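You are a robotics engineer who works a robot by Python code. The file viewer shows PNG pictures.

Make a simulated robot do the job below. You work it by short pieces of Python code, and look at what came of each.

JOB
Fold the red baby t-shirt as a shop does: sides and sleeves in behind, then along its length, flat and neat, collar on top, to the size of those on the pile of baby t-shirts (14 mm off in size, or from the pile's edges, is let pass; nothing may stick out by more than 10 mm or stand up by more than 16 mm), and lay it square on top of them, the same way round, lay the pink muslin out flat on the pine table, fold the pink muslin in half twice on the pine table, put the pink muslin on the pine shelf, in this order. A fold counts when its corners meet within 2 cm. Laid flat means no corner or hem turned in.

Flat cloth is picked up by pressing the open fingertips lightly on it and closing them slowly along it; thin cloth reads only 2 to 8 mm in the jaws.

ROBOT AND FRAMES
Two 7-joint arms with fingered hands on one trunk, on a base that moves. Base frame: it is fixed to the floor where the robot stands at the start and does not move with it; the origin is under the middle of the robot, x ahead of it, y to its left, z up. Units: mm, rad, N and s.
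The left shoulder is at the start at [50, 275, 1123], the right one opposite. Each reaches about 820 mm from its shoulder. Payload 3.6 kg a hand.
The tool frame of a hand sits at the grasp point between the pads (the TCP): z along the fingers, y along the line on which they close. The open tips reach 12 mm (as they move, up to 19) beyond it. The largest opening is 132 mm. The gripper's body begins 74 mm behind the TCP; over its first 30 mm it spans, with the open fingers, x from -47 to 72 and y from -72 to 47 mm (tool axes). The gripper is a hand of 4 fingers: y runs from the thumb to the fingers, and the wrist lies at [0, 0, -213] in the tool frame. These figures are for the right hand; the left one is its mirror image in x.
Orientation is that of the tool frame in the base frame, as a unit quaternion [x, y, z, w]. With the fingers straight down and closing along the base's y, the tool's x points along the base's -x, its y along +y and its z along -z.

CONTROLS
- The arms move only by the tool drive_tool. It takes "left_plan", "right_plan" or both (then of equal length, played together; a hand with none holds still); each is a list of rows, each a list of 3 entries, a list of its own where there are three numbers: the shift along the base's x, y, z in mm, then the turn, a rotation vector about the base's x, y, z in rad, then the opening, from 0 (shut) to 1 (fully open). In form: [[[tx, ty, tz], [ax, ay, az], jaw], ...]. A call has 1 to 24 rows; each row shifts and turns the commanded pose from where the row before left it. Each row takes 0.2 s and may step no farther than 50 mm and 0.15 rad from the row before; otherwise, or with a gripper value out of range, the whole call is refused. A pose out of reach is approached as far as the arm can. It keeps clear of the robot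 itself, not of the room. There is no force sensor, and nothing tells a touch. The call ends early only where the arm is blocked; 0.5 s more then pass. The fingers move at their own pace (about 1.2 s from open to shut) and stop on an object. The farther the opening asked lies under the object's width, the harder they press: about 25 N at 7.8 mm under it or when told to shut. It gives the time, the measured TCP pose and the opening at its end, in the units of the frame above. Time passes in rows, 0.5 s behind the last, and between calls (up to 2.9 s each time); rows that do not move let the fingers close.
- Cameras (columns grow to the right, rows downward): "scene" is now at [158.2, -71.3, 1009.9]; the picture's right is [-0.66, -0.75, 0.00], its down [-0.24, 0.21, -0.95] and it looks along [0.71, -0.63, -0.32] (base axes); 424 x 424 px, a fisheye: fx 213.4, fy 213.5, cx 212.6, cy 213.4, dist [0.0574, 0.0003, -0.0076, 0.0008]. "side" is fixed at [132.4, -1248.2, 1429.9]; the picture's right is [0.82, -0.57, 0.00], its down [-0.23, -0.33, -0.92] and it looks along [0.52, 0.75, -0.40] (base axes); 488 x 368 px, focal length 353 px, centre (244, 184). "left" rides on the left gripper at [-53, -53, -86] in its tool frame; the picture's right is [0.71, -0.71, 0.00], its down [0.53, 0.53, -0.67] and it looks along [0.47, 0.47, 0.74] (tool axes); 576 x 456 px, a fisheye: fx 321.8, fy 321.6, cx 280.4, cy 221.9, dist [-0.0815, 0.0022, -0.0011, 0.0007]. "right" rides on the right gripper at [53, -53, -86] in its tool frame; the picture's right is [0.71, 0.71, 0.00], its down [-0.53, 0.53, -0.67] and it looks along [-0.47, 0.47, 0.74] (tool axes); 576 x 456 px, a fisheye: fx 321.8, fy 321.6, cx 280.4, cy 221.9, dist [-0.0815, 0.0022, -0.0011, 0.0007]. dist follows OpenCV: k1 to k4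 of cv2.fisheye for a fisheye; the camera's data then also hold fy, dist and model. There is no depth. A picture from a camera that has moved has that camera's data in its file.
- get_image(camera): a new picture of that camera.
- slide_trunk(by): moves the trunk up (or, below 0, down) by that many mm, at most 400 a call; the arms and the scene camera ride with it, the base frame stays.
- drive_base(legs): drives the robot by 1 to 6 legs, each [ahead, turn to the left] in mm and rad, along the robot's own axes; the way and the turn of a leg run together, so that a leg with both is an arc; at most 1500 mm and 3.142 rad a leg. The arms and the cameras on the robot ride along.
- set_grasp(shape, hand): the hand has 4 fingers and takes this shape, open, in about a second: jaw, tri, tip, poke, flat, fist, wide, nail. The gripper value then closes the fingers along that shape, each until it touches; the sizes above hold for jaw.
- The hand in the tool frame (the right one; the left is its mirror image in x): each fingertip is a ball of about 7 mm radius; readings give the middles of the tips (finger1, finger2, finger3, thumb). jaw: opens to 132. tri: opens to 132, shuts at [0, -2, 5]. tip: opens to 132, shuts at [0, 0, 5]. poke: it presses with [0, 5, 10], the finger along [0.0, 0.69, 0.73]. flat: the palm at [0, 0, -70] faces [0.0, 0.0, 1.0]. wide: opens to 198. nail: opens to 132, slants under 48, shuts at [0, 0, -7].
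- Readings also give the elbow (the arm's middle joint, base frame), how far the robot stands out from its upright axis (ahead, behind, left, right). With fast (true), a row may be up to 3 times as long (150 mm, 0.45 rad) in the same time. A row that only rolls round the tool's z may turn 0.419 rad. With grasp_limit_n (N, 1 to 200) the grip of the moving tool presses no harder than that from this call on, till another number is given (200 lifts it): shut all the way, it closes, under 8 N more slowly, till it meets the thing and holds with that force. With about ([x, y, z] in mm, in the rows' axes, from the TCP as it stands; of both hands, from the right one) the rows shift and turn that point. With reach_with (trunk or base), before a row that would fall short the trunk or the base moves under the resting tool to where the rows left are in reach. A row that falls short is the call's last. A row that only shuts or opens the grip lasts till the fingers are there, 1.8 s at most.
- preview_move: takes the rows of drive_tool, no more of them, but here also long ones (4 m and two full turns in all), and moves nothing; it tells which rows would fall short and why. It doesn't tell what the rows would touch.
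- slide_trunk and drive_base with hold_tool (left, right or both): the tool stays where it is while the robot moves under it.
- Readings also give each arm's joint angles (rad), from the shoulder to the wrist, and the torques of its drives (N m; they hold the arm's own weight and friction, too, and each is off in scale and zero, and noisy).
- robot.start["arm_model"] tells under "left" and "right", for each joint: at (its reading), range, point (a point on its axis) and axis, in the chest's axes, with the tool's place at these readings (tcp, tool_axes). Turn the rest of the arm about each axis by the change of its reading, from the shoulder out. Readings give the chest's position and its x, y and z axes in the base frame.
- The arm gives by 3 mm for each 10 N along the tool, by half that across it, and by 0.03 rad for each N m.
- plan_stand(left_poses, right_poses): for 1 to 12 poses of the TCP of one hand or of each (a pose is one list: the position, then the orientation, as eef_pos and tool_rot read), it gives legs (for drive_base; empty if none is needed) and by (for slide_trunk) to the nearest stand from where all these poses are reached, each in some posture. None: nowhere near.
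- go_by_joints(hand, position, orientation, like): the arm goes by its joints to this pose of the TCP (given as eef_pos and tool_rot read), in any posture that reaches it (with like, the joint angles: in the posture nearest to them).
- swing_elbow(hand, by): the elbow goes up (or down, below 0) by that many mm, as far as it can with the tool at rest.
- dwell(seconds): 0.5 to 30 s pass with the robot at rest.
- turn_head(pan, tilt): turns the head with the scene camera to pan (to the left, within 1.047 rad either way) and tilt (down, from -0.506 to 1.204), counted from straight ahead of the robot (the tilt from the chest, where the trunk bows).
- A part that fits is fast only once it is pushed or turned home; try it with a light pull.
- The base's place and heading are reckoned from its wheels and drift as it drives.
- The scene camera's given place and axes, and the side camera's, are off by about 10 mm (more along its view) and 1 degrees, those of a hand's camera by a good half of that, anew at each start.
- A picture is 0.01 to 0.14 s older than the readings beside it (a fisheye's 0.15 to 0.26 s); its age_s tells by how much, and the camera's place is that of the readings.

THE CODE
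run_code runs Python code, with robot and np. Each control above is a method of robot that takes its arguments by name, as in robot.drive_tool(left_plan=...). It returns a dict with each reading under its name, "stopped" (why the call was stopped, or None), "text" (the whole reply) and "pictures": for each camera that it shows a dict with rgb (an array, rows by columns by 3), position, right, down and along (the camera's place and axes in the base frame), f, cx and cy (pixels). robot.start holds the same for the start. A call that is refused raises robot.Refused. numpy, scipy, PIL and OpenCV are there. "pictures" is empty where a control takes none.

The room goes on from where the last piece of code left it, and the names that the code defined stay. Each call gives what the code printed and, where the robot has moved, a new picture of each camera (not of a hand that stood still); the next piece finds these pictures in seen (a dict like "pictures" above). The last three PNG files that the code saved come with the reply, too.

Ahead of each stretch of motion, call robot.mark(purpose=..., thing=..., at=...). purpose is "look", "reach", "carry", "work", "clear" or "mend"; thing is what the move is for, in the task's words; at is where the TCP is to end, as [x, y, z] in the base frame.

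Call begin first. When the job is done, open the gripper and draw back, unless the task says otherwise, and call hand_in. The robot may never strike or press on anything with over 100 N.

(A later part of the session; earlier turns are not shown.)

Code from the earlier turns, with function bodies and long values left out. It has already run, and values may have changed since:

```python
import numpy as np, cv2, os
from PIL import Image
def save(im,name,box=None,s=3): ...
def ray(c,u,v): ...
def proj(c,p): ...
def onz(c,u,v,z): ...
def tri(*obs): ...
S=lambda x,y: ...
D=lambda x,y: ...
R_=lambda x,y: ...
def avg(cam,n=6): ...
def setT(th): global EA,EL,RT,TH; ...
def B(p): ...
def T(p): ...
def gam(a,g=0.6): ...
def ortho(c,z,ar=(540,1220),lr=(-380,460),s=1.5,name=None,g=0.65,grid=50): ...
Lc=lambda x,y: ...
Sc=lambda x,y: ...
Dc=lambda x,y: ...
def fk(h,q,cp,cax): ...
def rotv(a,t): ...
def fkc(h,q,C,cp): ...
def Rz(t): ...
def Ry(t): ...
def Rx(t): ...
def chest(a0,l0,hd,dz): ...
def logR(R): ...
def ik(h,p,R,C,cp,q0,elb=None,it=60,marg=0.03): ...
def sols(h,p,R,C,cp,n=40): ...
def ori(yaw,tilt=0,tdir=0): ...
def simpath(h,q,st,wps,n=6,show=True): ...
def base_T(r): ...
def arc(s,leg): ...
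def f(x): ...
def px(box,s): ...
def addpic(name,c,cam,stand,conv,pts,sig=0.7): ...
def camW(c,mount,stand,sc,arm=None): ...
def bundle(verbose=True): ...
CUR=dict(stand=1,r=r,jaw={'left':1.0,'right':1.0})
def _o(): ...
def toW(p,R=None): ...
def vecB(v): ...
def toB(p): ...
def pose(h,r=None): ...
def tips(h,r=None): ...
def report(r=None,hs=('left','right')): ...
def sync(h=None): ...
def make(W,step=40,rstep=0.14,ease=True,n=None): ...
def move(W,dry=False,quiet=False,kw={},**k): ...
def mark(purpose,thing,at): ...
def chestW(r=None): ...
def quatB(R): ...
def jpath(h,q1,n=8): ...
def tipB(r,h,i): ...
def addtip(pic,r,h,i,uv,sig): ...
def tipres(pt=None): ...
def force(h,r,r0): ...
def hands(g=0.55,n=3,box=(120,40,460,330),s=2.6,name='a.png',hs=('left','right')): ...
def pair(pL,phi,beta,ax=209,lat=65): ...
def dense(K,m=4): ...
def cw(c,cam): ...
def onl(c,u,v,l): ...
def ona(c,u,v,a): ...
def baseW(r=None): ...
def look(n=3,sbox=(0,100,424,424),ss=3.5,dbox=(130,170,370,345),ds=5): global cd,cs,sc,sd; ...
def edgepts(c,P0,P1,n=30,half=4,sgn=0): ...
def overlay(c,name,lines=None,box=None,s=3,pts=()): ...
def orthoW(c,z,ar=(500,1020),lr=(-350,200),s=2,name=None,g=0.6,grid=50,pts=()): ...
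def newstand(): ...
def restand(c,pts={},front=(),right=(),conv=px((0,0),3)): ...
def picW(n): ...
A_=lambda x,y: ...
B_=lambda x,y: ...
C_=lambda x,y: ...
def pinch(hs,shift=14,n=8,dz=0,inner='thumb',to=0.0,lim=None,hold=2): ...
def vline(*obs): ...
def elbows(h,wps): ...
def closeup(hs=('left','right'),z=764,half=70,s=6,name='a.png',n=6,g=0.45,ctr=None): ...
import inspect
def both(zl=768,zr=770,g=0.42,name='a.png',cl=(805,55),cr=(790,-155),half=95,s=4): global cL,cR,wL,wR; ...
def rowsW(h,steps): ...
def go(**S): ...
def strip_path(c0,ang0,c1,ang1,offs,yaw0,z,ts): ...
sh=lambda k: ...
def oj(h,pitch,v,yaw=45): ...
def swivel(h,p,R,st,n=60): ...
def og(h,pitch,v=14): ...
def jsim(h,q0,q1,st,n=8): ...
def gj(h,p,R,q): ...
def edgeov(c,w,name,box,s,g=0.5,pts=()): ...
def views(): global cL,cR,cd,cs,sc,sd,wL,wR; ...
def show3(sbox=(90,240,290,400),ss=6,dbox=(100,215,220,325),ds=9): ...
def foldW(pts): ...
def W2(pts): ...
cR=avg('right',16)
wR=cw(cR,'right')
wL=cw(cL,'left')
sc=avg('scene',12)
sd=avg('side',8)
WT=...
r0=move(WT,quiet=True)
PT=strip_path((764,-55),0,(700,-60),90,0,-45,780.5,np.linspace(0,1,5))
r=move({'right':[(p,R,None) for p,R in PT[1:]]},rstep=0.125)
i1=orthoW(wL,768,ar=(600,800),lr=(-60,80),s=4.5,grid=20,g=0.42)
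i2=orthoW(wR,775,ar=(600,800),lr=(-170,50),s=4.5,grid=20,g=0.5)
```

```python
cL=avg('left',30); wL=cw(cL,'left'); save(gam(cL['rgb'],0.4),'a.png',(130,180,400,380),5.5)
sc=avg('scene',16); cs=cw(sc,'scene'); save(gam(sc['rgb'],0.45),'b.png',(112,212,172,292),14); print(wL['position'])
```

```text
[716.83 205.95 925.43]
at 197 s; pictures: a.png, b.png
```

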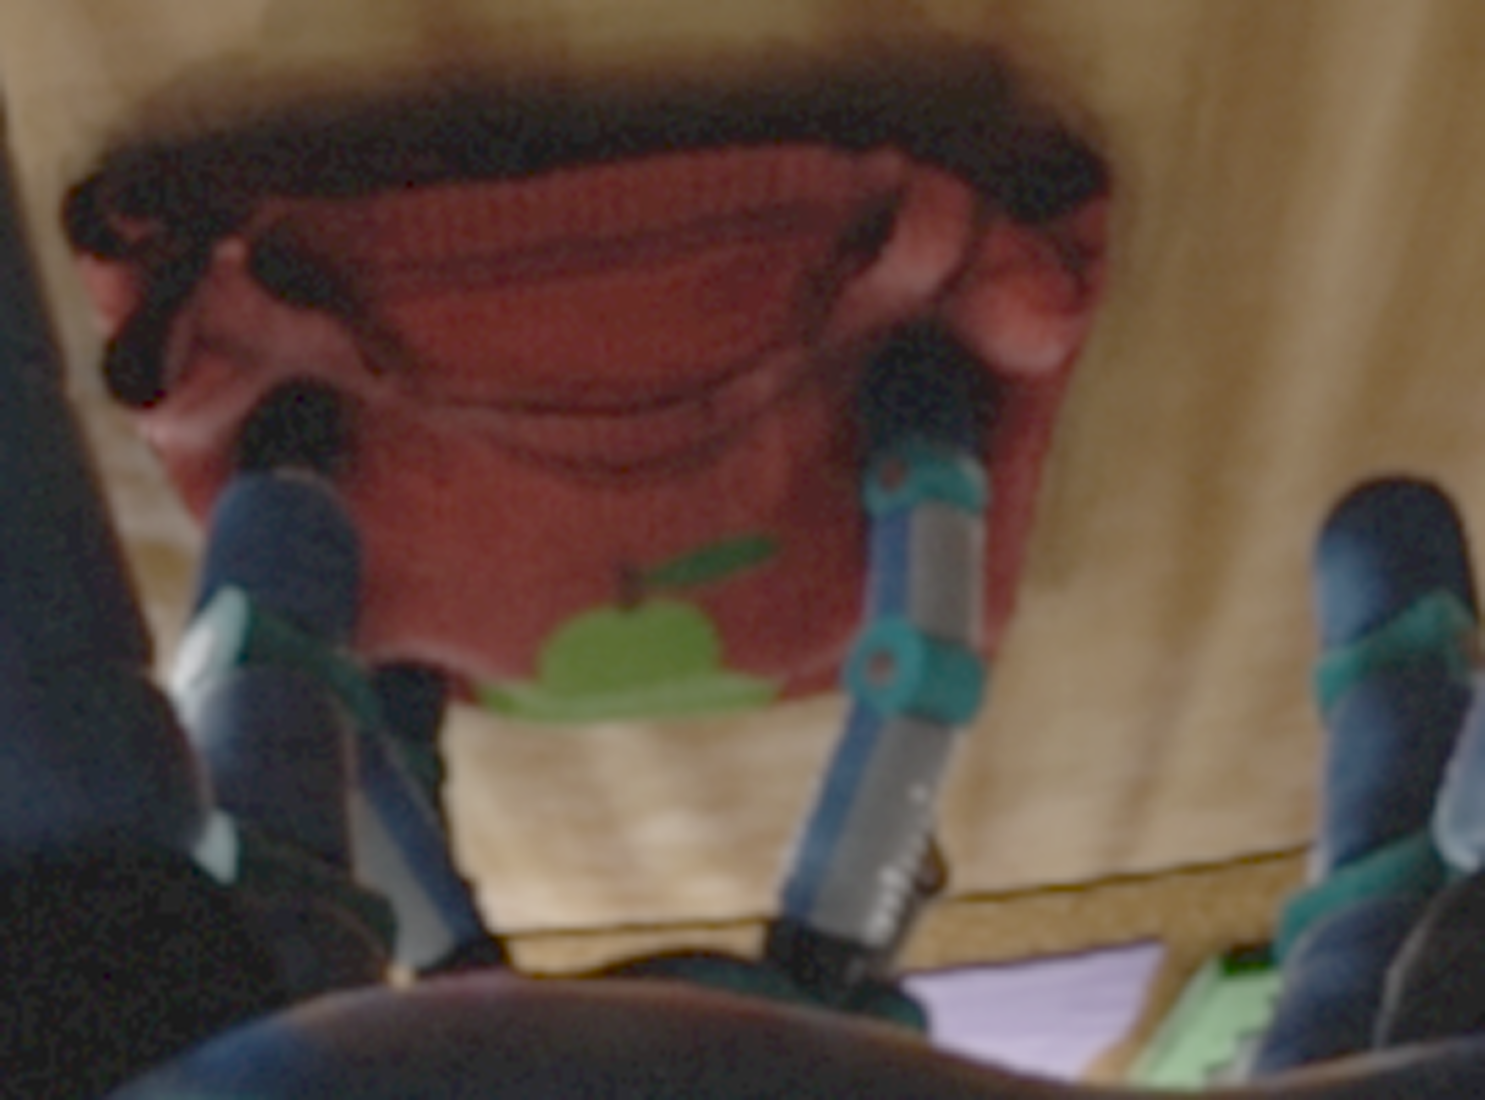

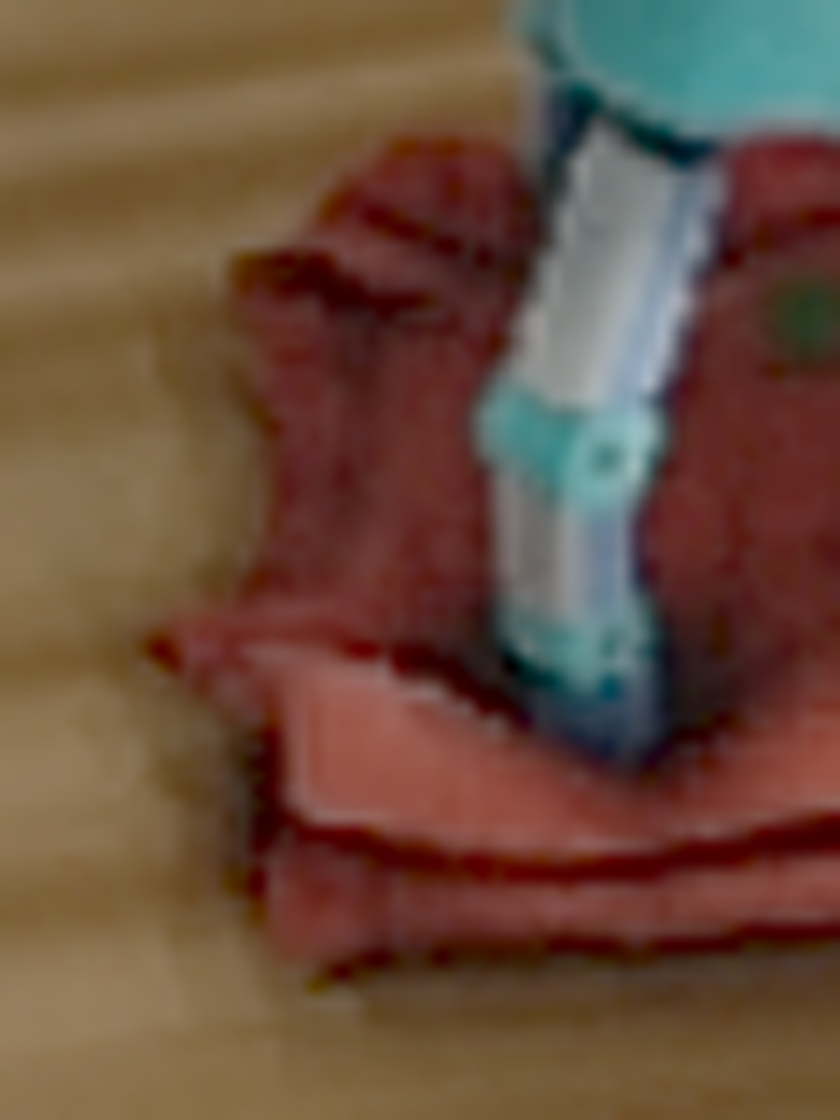

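```python
pl=px((130,180),5.5); pc=px((112,212),14)
F={'neck near':[(wL,*pl(240,250)),(cs,*pc(148,645))],'neck far':[(wL,*pl(905,160)),(cs,*pc(232,265))],
'sh near':[(wL,*pl(135,400)),(cs,*pc(290,700))],'hem near top':[(wL,*pl(85,255)),(cs,*pc(270,900))],'hem near low':[(wL,*pl(85,185)),(cs,*pc(290,965))],
'collar mid':[(wL,*pl(620,152)),(cs,*pc(275,470))],'sh far':[(wL,*pl(1080,300)),(cs,*pc(395,140))]}
for k,v in F.items(): p,e=tri(*v); print(k,p.round(),e)
print([onz(wL,*pl(*u),762).round() for u in ((85,185),(1105,160),(1060,130))])
a=gam(cL['rgb'],0.25)[180:260,130:350].astype(float); a=np.clip((a-a.min())*255/(np.percentile(a,70)-a.min()),0,255).astype(np.uint8); save(a,'a.png',None,7)
```

```text
neck near [659.  48. 789.] [1.0, 1.0]
neck far [742.  46. 783.] [1.7, 1.7]
sh near [640.  27. 796.] [2.2, 2.2]
hem near top [629.  33. 773.] [0.4, 0.4]
hem near low [627.  34. 761.] [0.1, 0.1]
collar mid [707.  39. 771.] [2.1, 2.1]
sh far [765.  20. 786.] [0.7, 0.7]
[array([628.,  35., 762.]), array([773.,  22., 762.]), array([765.,  29., 762.])]
at 197 s; pictures: a.png
```

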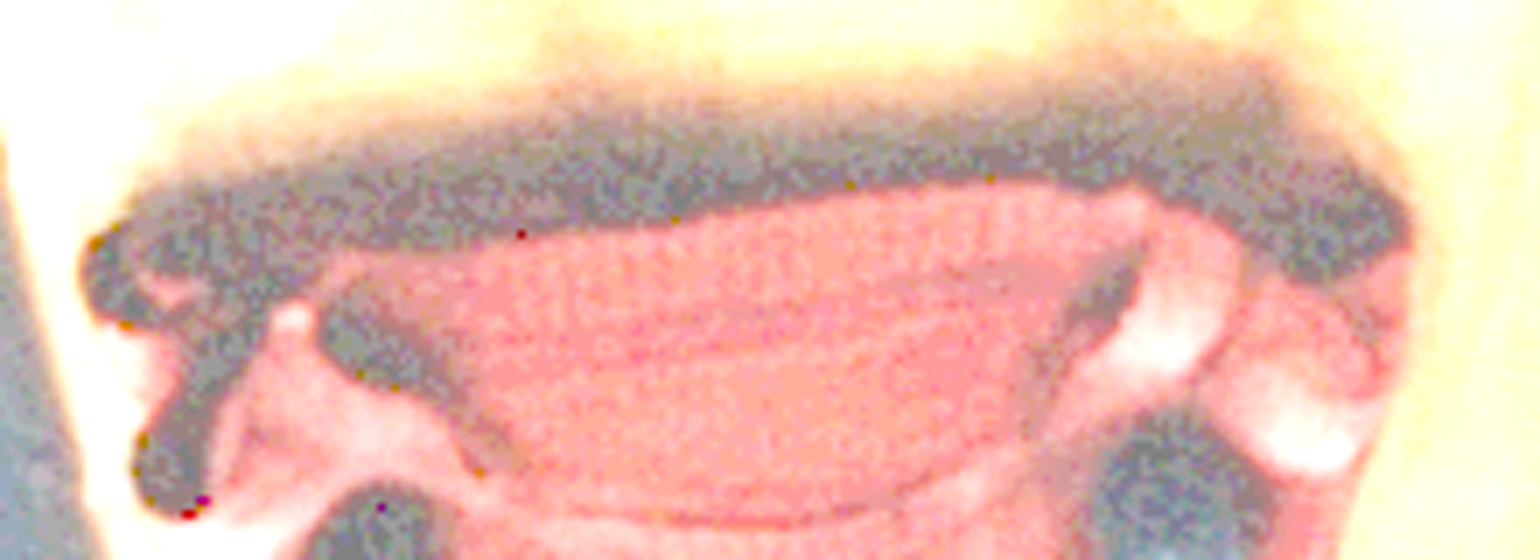

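```python
def tcp_for(R,tipW,loc): return np.array(tipW,float)-R@np.array(loc,float)
Rp=og('left',75,-2); T=np.array([[-73,0,5],[0,73,5],[73,0,5],[0,-73,5.]]); print((T@Rp.T).round())
k=int(np.argmax((T@Rp.T)@[1,-1,0])); loc=T[k]; print(k)
P1=tcp_for(Rp,(622,42,812),loc); P2=tcp_for(Rp,(632,29,787),loc); print(P1,P2)
mark('reach','red baby t-shirt',P2)
WP={'left':[(P1+[25,10,20],og('left',78,0),1),(P1,Rp,1),(P2,Rp,1)]}
elbows('left',[w[:2] for w in WP['left']]); move(WP,dry=True)
```

```text
[[-49.  52. -16.]
 [-48. -51. -20.]
 [ 52. -51.   7.]
 [ 51.  52.  10.]]
2
[570.38  93.41 805.21] [580.38  80.41 780.21]
Traceback (most recent call last):
  File "code107", line 5, in <module>
    mark('reach','red baby t-shirt',P2)
    ~~~~^^^^^^^^^^^^^^^^^^^^^^^^^^^^^^^
  File "code13", line 67, in mark
    def mark(purpose,thing,at): robot.mark(purpose=purpose,thing=thing,at=toB(at).round().tolist())
                                                                          ~~~^^^^
  File "code13", line 11, in toB
    o,sc=_o(); return B(Rz(-sc[2])@(np.asarray(p,float)-o-np.array([sc[0],sc[1],0]))+o)
         ~~^^
  File "code13", line 5, in _o
    s=CUR['stand']; return T([STANDS[s][0],STANDS[s][1],0]),CAL['sc'][s]
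                           ~^^^^^^^^^^^^^^^^^^^^^^^^^^^^^^^
TypeError: 'numpy.ndarray' object is not callable
at 197 s; pictures: none, as the robot has not moved
```

```python
import linecache
TIPS=T.copy()
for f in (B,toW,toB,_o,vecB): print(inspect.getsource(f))
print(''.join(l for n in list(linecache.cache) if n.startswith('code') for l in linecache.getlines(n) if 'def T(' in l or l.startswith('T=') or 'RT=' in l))
```

```text
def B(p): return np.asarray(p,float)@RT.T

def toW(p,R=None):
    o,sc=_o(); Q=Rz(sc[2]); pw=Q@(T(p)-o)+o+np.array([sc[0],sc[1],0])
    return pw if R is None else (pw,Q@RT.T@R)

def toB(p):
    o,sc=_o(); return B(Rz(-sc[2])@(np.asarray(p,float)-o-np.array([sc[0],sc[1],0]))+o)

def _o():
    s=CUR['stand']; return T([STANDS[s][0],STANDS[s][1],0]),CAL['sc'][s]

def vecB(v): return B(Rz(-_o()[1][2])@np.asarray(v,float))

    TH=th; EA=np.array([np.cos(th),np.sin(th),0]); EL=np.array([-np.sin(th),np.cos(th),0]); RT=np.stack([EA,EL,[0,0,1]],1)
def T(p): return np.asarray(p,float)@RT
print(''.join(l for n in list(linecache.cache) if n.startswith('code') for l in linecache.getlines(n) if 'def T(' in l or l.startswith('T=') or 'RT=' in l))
at 197 s; pictures: none, as the robot has not moved
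```

```python
def T(p): return np.asarray(p,float)@RT
print(pose('left')[0],pose('right')[0])
mark('reach','red baby t-shirt',P2)
WP={'left':[(P1+[25,10,20],og('left',78,0),1),(P1,Rp,1),(P2,Rp,1)]}
elbows('left',[w[:2] for w in WP['left']]); move(WP,dry=True)
```

```text
[725.05 120.46 845.  ] [700.18 -59.46 781.6 ]
l [595. 103. 825.] err 0 elb [390. 315. 919.] wr [ 551.  104. 1035.] [ 0.38  0.35 -0.65  2.07  0.39 -1.95 -1.45]
l [570.  93. 805.] err 0 elb [370. 314. 909.] wr [ 515.   86. 1013.] [ 0.32  0.35 -0.77  2.11  0.25 -1.91 -1.4 ]
l [580.  80. 780.] err 0 elb [371. 305. 907.] wr [525.  73. 988.] [ 0.33  0.32 -0.8   2.    0.22 -1.83 -1.4 ]
rows 7
every row is in reach
left fingertips at the last pose, as now bent (base frame): [[515.0, -191.0, 764.0], [457.0, -277.0, 760.0], [539.0, -333.0, 787.0], [596.0, -248.0, 790.0]]
at 197 s; pictures: scene, side
```

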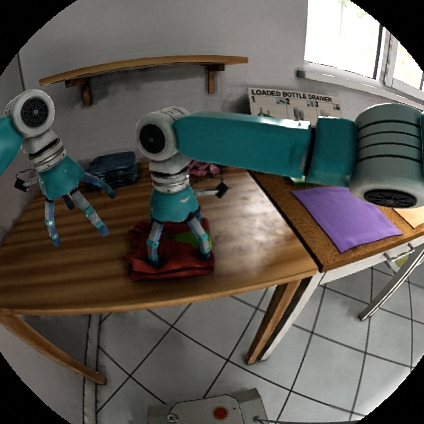

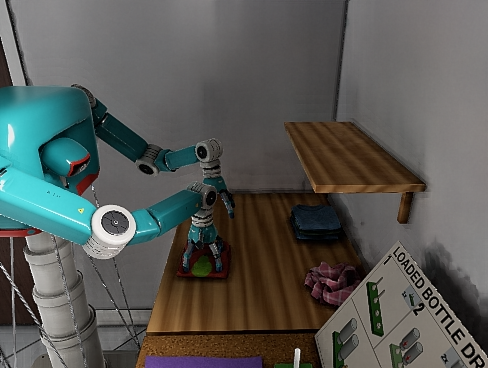

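```python
rL0=move(WP,step=35); print(tips('left').round())
views(); edgeov(sc,cs,'a.png',(90,215,200,305),11,pts=[tips('left')[2]]); save(gam(sd['rgb'],0.55),'b.png',(150,215,240,290),13)
edgeov(cL,wL,'c.png',(250,150,500,380),5,g=0.42,pts=[tips('left')[2]])
```

```text
t 198.7 stopped None
left tcp [580.4  80.4 780.3] z [ 0.26  0.04 -0.96] y [-0.68 -0.7  -0.21] w 129.3 elb [413. 334. 936.] q [ 0.48  0.45 -0.96  2.01  0.38 -1.77 -1.19]
    tips [[0.1, 73.7, 4.4], [0.7, -71.8, 5.0]] tq [ 7.71  0.87  3.13  3.31 -0.12  0.   -0.04]
[[532. 132. 764.]
 [532.  29. 761.]
 [631.  29. 787.]
 [631. 131. 791.]]
at 199 s; pictures: scene, left, side, a.png, b.png, c.png
```

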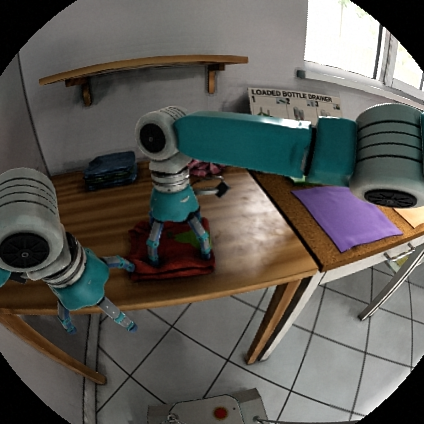

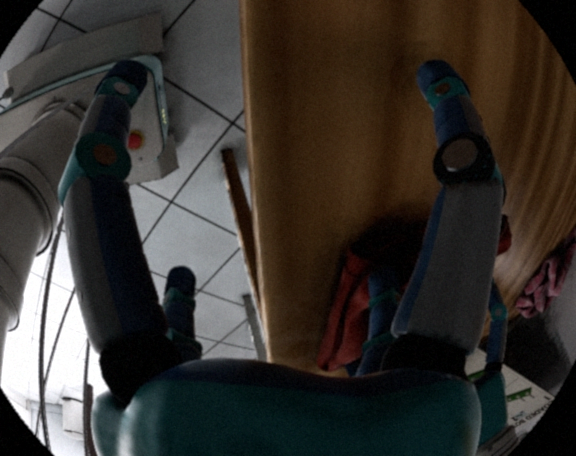

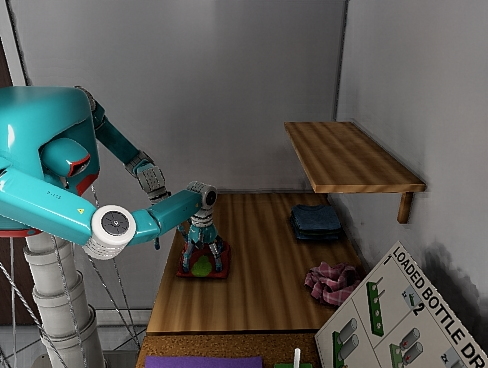

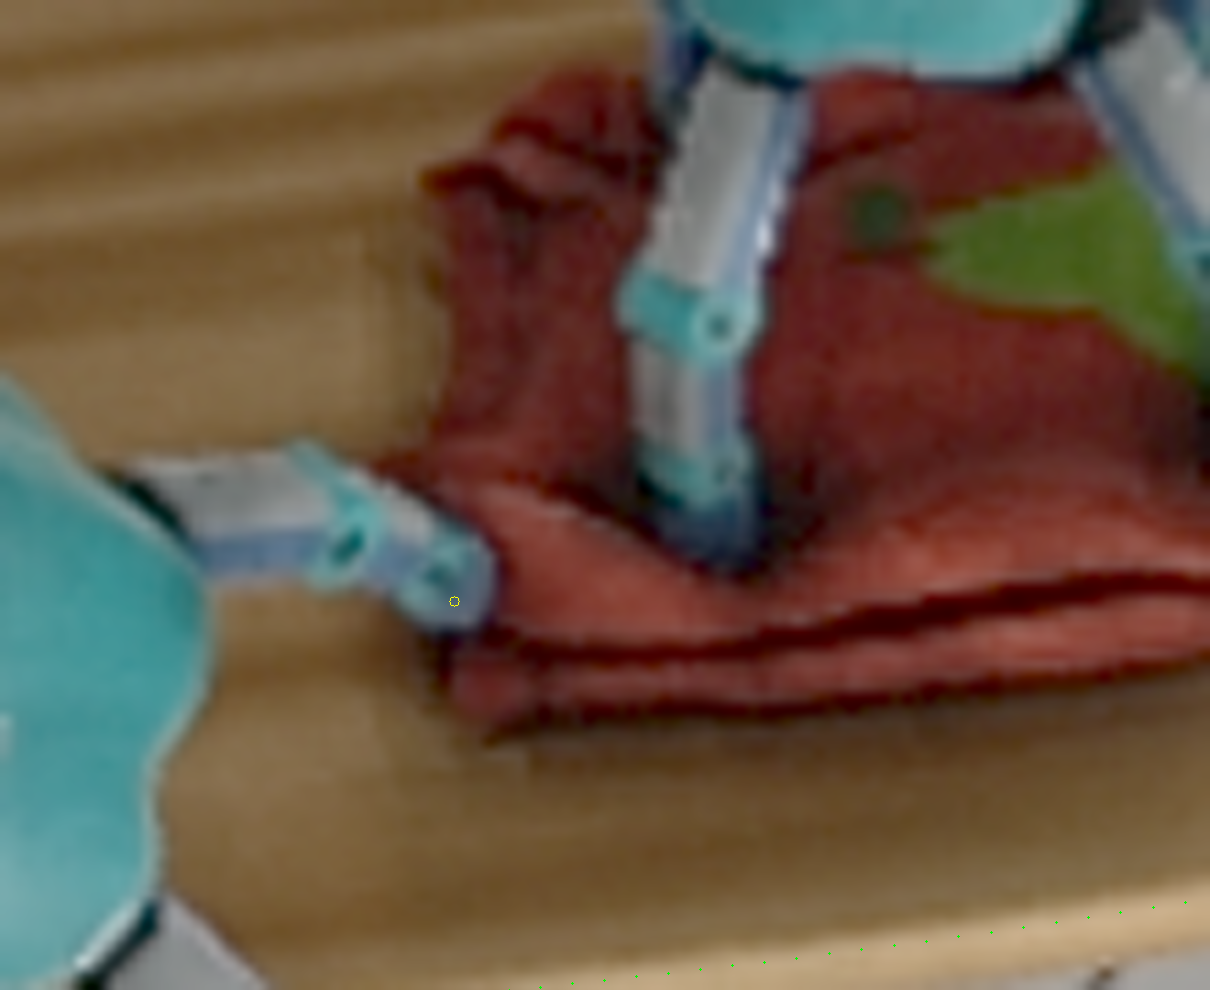

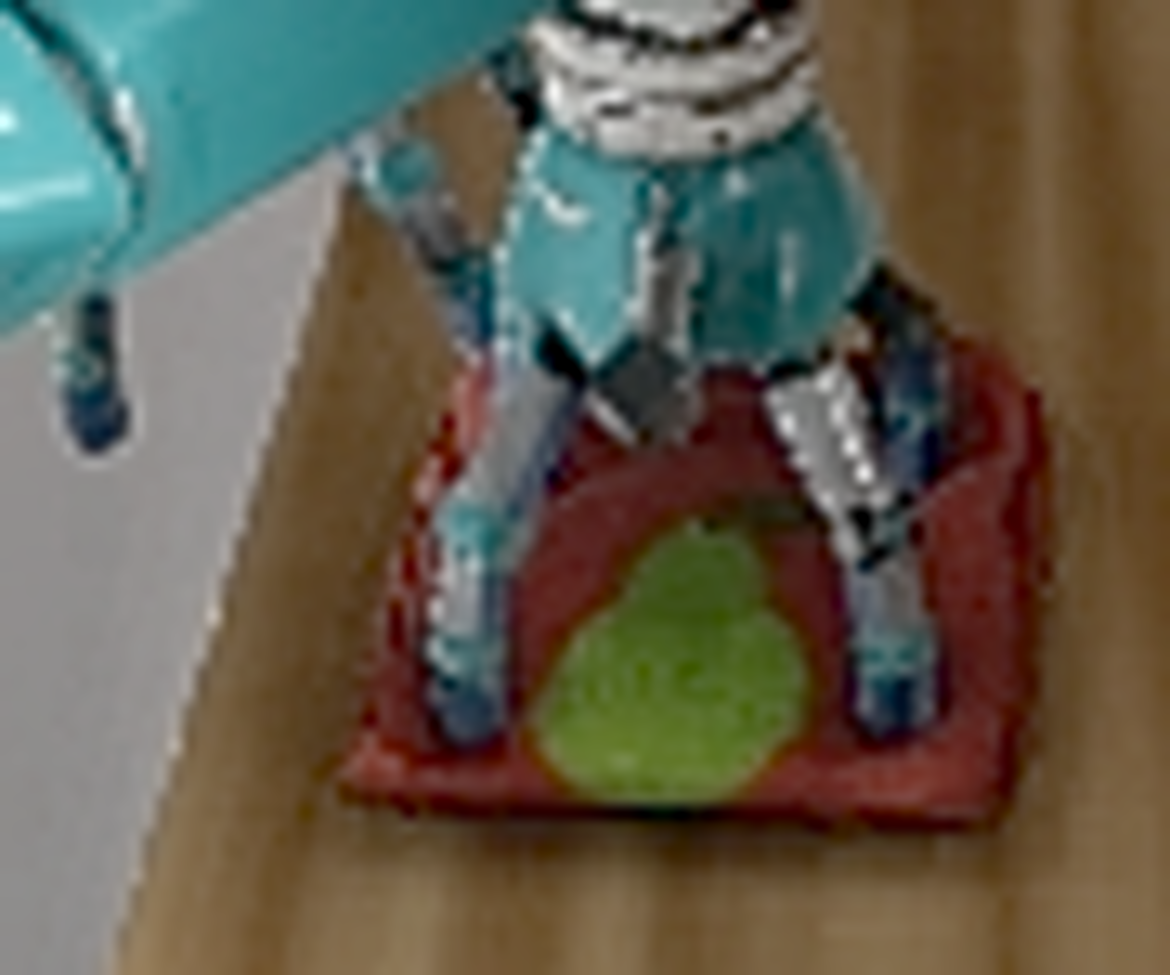

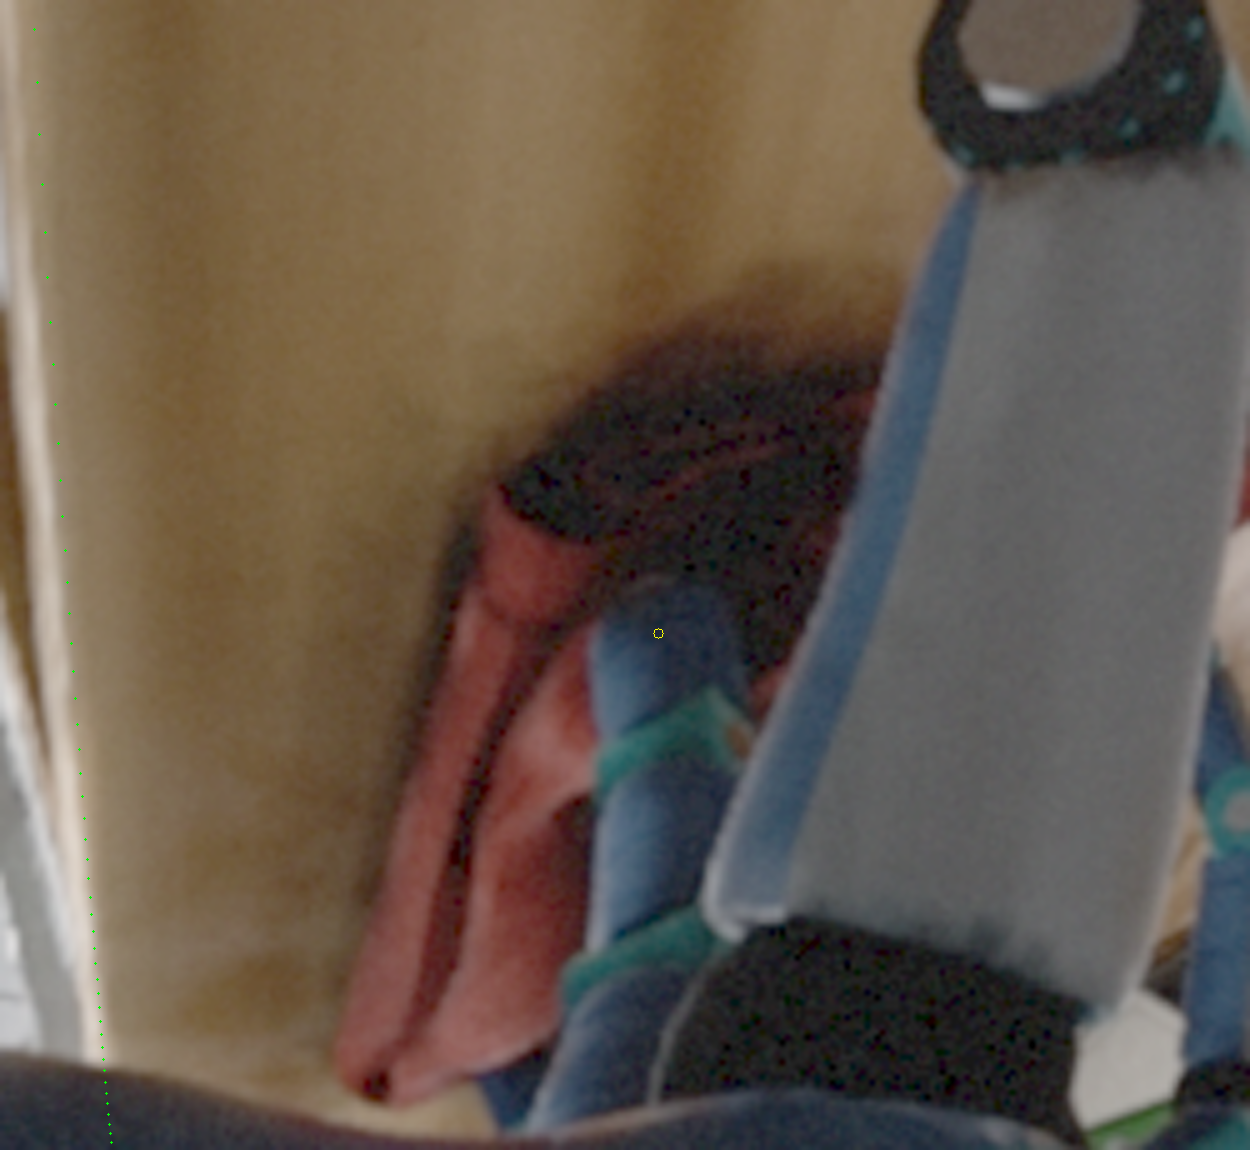

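```python
pl=px((250,150),5); print(onz(wL,*pl(495,488),767).round(),onz(wL,*pl(590,545),774).round(),onz(wL,*pl(465,600),765).round(),onz(wL,*pl(560,440),761).round())
P3=tcp_for(Rp,(632,27,770),loc); mark('work','red baby t-shirt',P3)
r=move({'left':[(P3,None,1)]},n=4); print(force('left',r,rL0).round(1), tips('left')[2].round())
views(); edgeov(sc,cs,'a.png',(90,215,200,305),11,pts=[tips('left')[2]])
edgeov(cL,wL,'c.png',(250,150,500,380),5,g=0.42,pts=[tips('left')[2]])
```

```text
[621.  35. 767.] [629.  30. 774.] [621.  15. 765.] [631.  33. 761.]
t 200.1 stopped None
left tcp [579.9  78.7 763.6] z [ 0.26  0.04 -0.96] y [-0.68 -0.71 -0.21] w 129.6 elb [408. 333. 933.] q [ 0.46  0.44 -0.98  1.97  0.36 -1.72 -1.19]
    tips [[0.1, 73.7, 4.4], [0.7, -71.8, 5.0]] tq [ 6.73  1.15  2.63  3.15 -0.17 -0.01  0.  ]
[ 1.  -0.4  1.2] [631.  27. 770.]
at 200 s; pictures: scene, left, side, a.png, c.png
```

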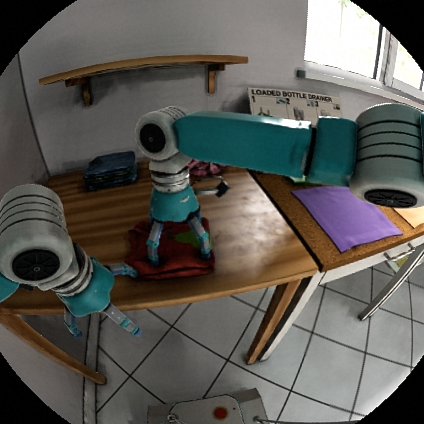

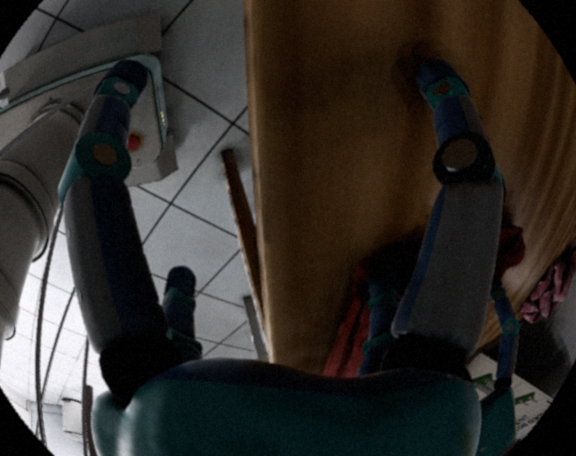

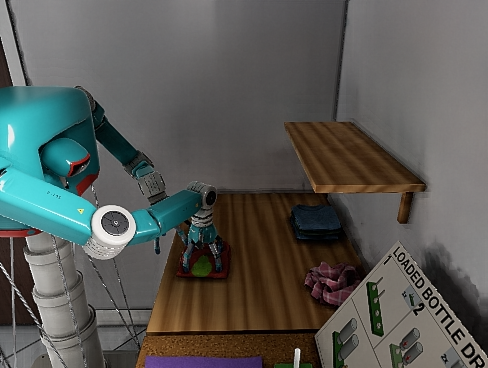

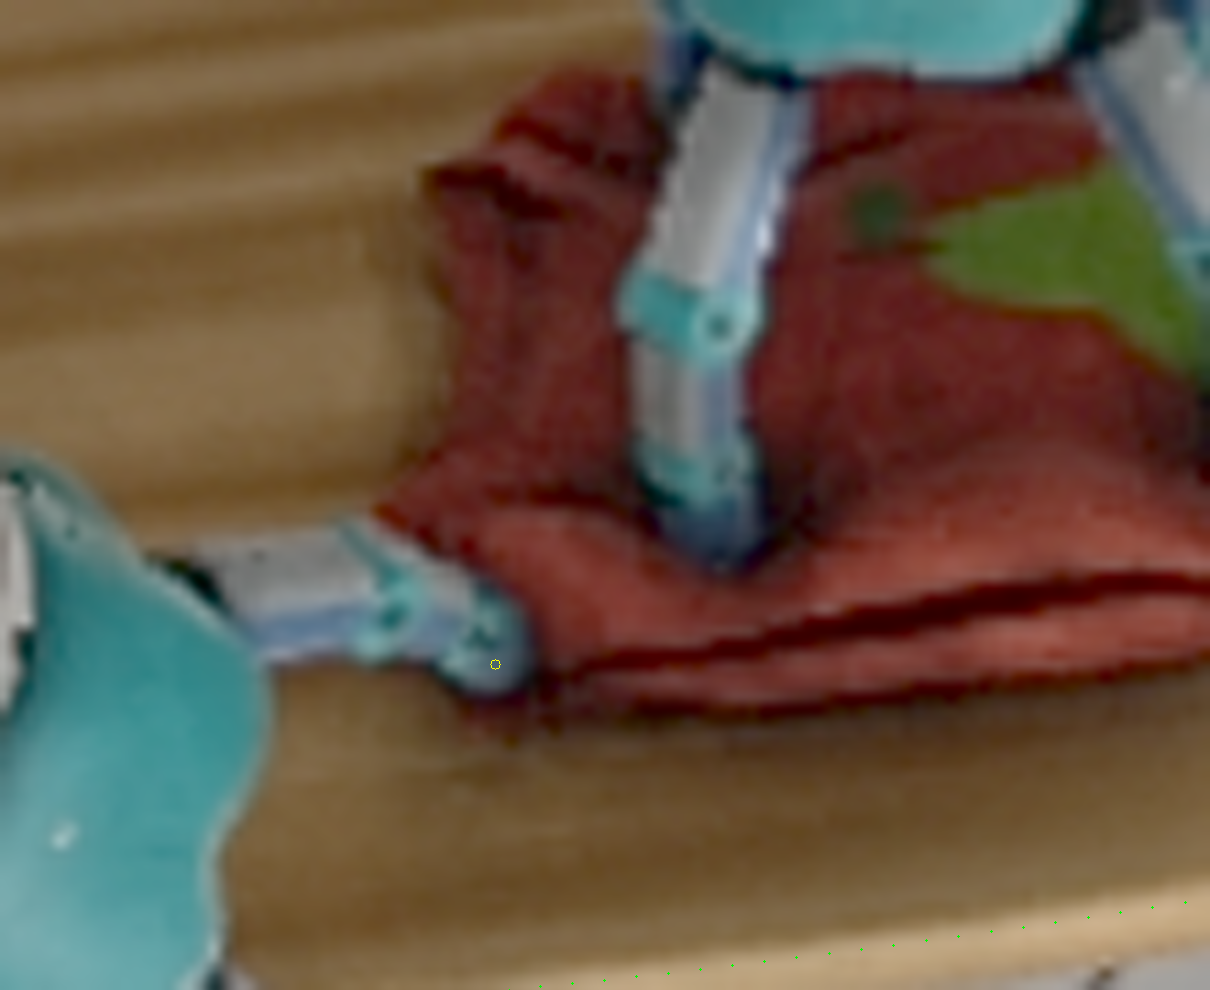

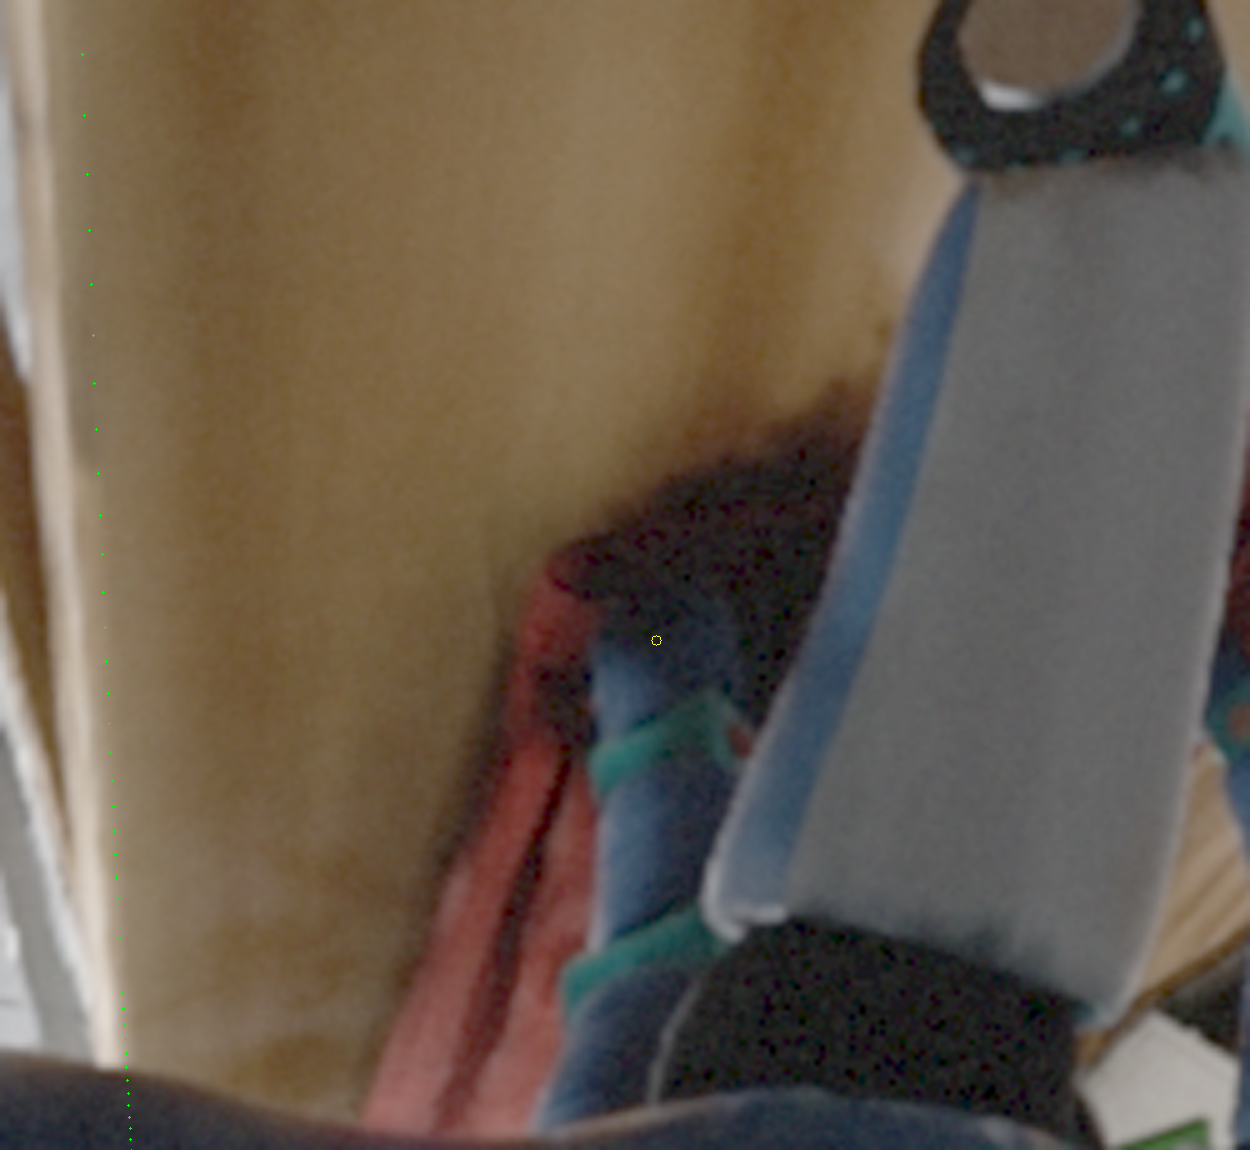

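```python
mark('work','red baby t-shirt',(700,-76,785))
j=CUR['jaw']['right']; rR0=CUR['r']
r=go(left=[((0,0,-2.5),1),((0,0,-2),1)]+[((0,0,0),1)]*5,right=[((0,0,0),j),((0,0,4.5),j),((0,-3,0),j),((0,-4,0),j),((0,-4,0),j),((0,-3,0),j),((0,-2,0),j)])
report(r); print(force('left',r,rL0).round(1),force('right',r,r0).round(1))
views(); edgeov(sc,cs,'a.png',(100,205,240,300),10)
orthoW(wR,775,ar=(600,800),lr=(-170,60),s=4.5,grid=20,g=0.5,name='b.png')
edgeov(cL,wL,'c.png',(280,170,560,400),4.5,g=0.4)
```

```text
t 202.0 stopped None
left tcp [580.5  78.  760.8] z [ 0.27  0.03 -0.96] y [-0.68 -0.71 -0.21] w 130.2 elb [406. 334. 933.] q [ 0.46  0.44 -0.98  1.97  0.35 -1.7  -1.19]
    tips [[0.1, 73.7, 4.4], [0.7, -71.8, 5.0]] tq [ 6.24  1.01  1.96  1.49  0.12 -0.43 -0.03]
right tcp [699.3 -75.3 785.3] z [-0.  0. -1.] y [-0.71  0.71  0.  ] w 118.8 elb [ 526. -307. 1020.] q [ 0.97  0.15 -0.96  1.14  0.86 -1.57 -1.35]
    tips [[0.1, 66.4, 5.0], [0.3, -66.1, 5.1]] tq [13.22  0.79  4.73  2.36  0.09 -0.06  0.04]
[-0.8  0.7  6.5] [-2.6 -0.3  2.3]
at 202 s; pictures: scene, right, side, a.png, b.png, c.png
```

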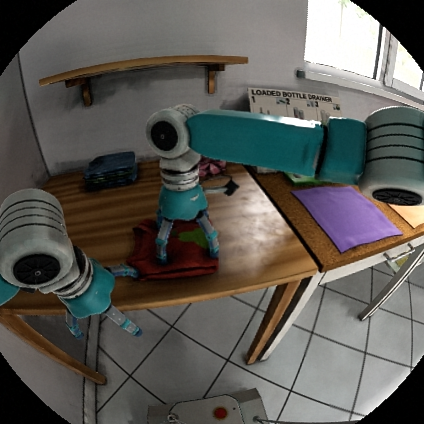

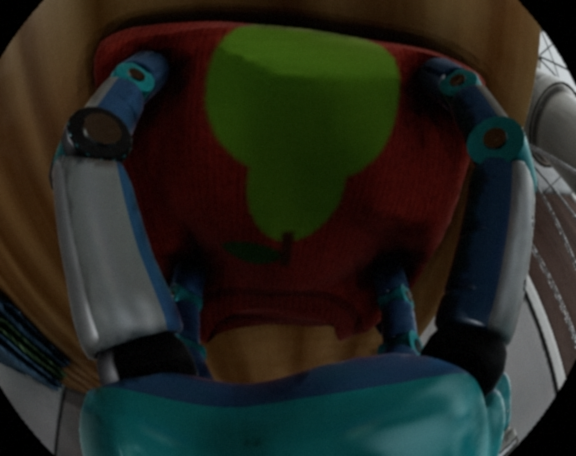

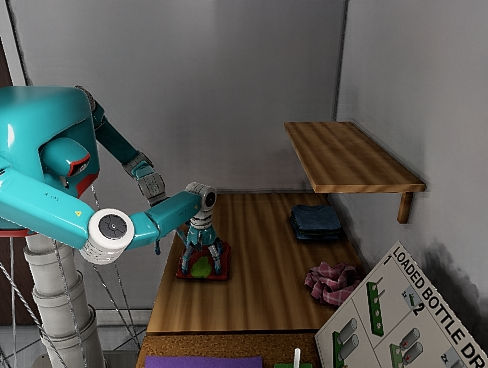

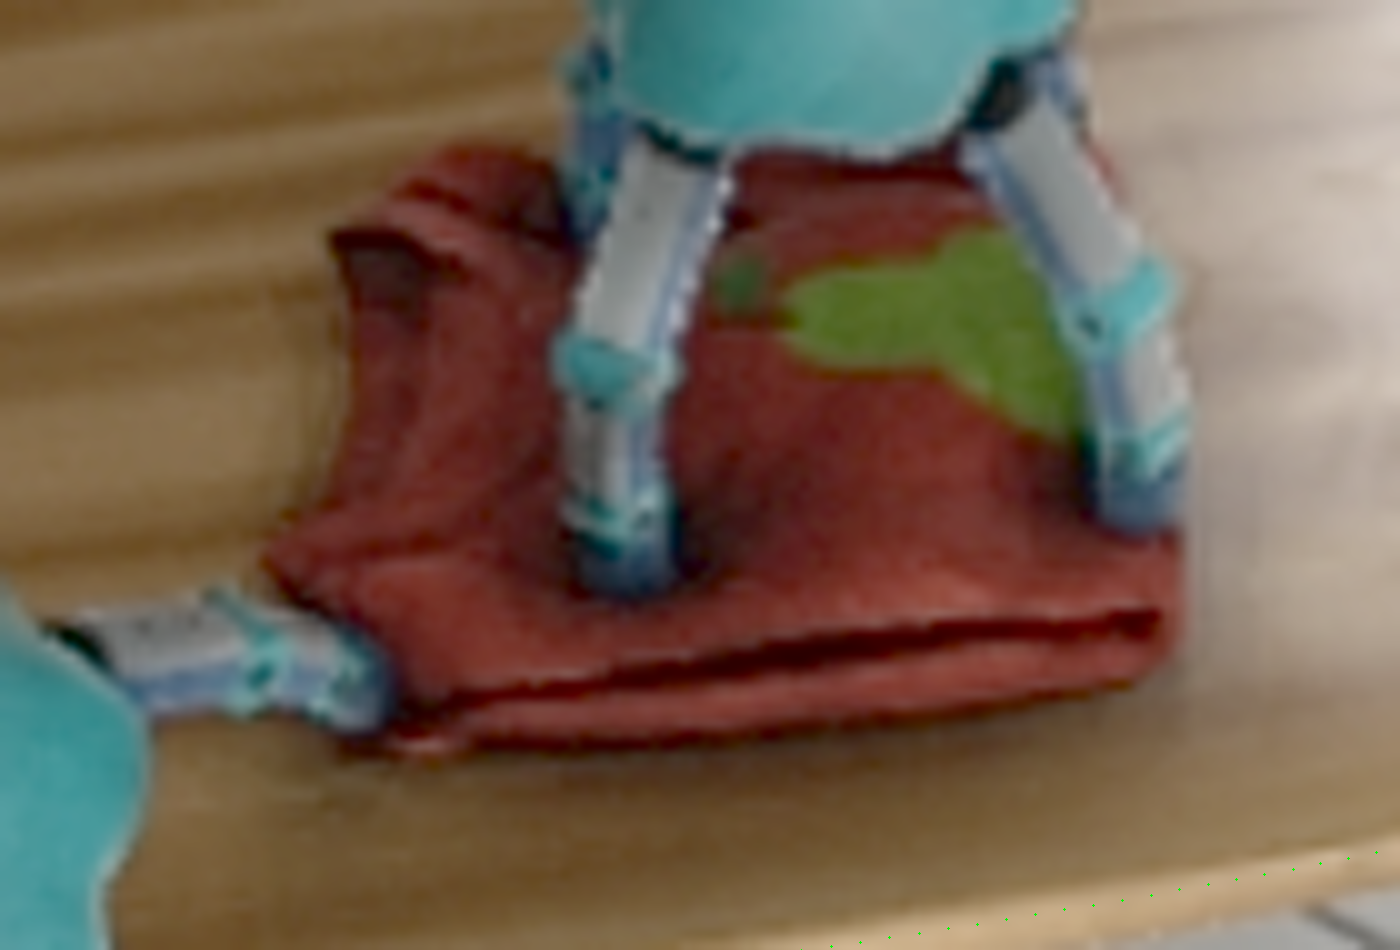

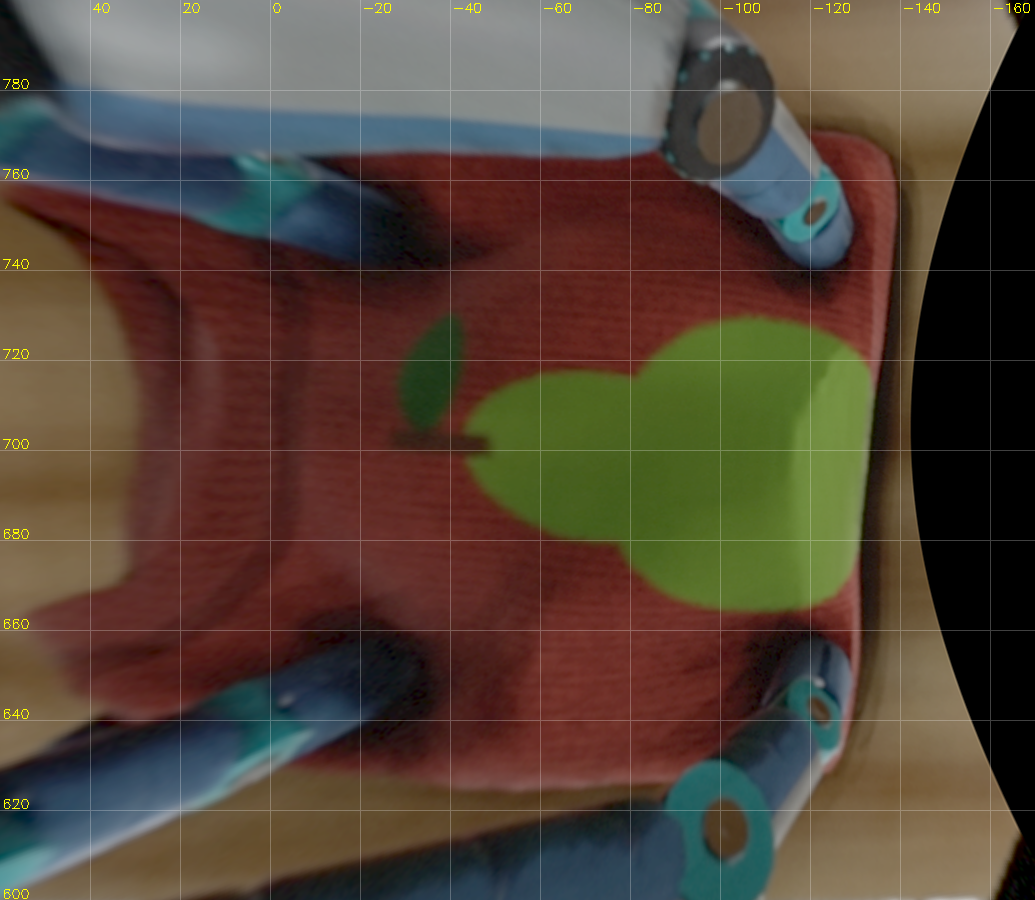

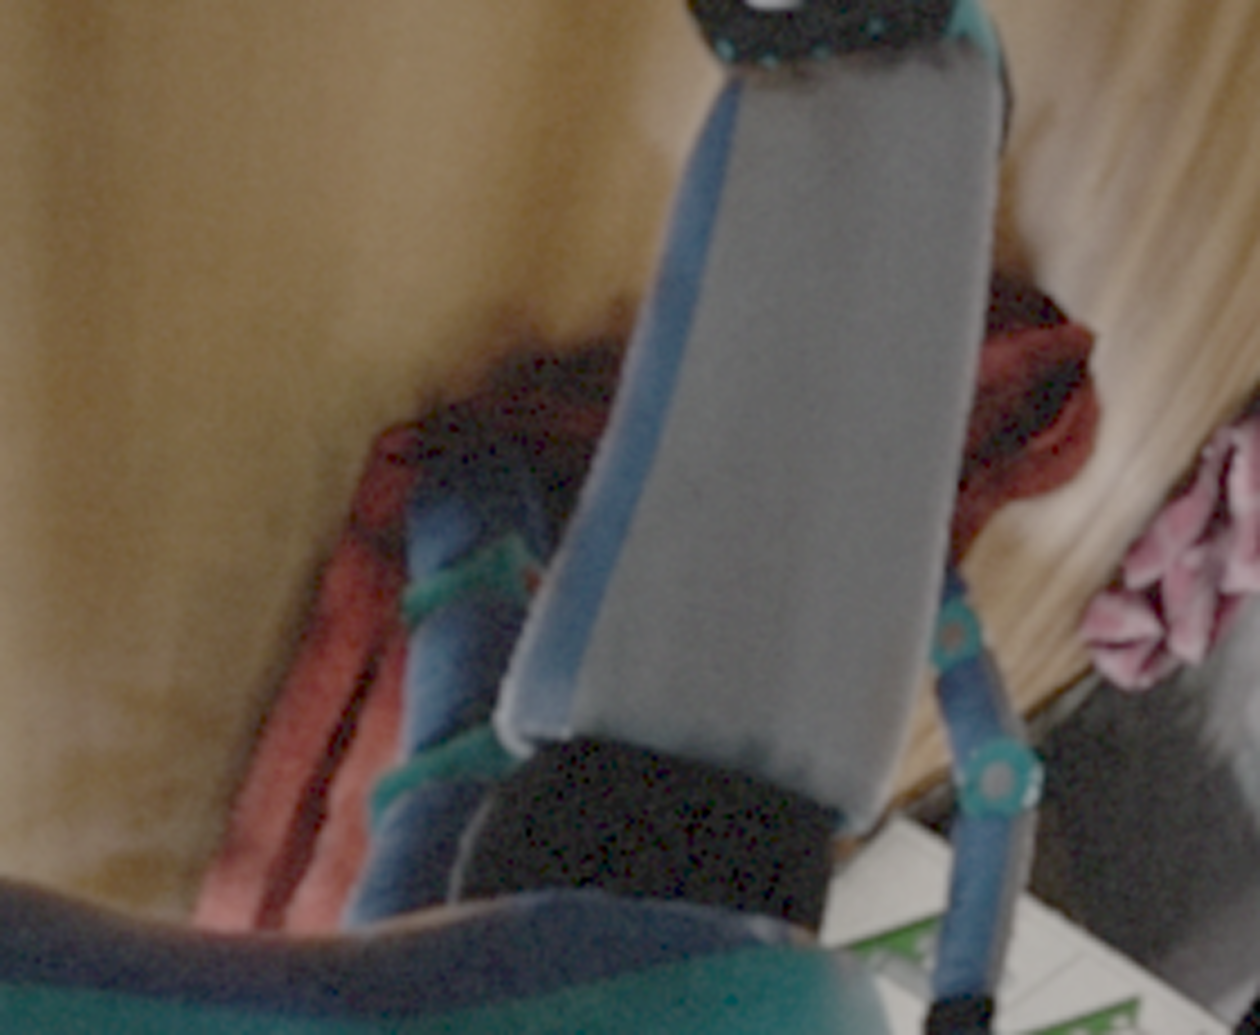

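```python
mark('mend','red baby t-shirt',tcp_for(Rp,(618,30,780),loc))
j=CUR['jaw']['right']
r=go(left=[((0,0,4),1),((-3,1,6),1),((-6,1,4),1),((-4,0,1),1)],right=[((0,0,-2),j),((0,0,-2),j),((0,0,0),j),((0,0,0),j)])
print(tips('left')[2].round())
views(); views(); edgeov(sc,cs,'a.png',(100,205,240,300),10)
cL=avg('left',24); edgeov(cL,wL,'c.png',(280,170,560,400),4.5,g=0.36)
```

```text
[619.  29. 780.]
at 203 s; pictures: scene, right, left, side, a.png, c.png
```

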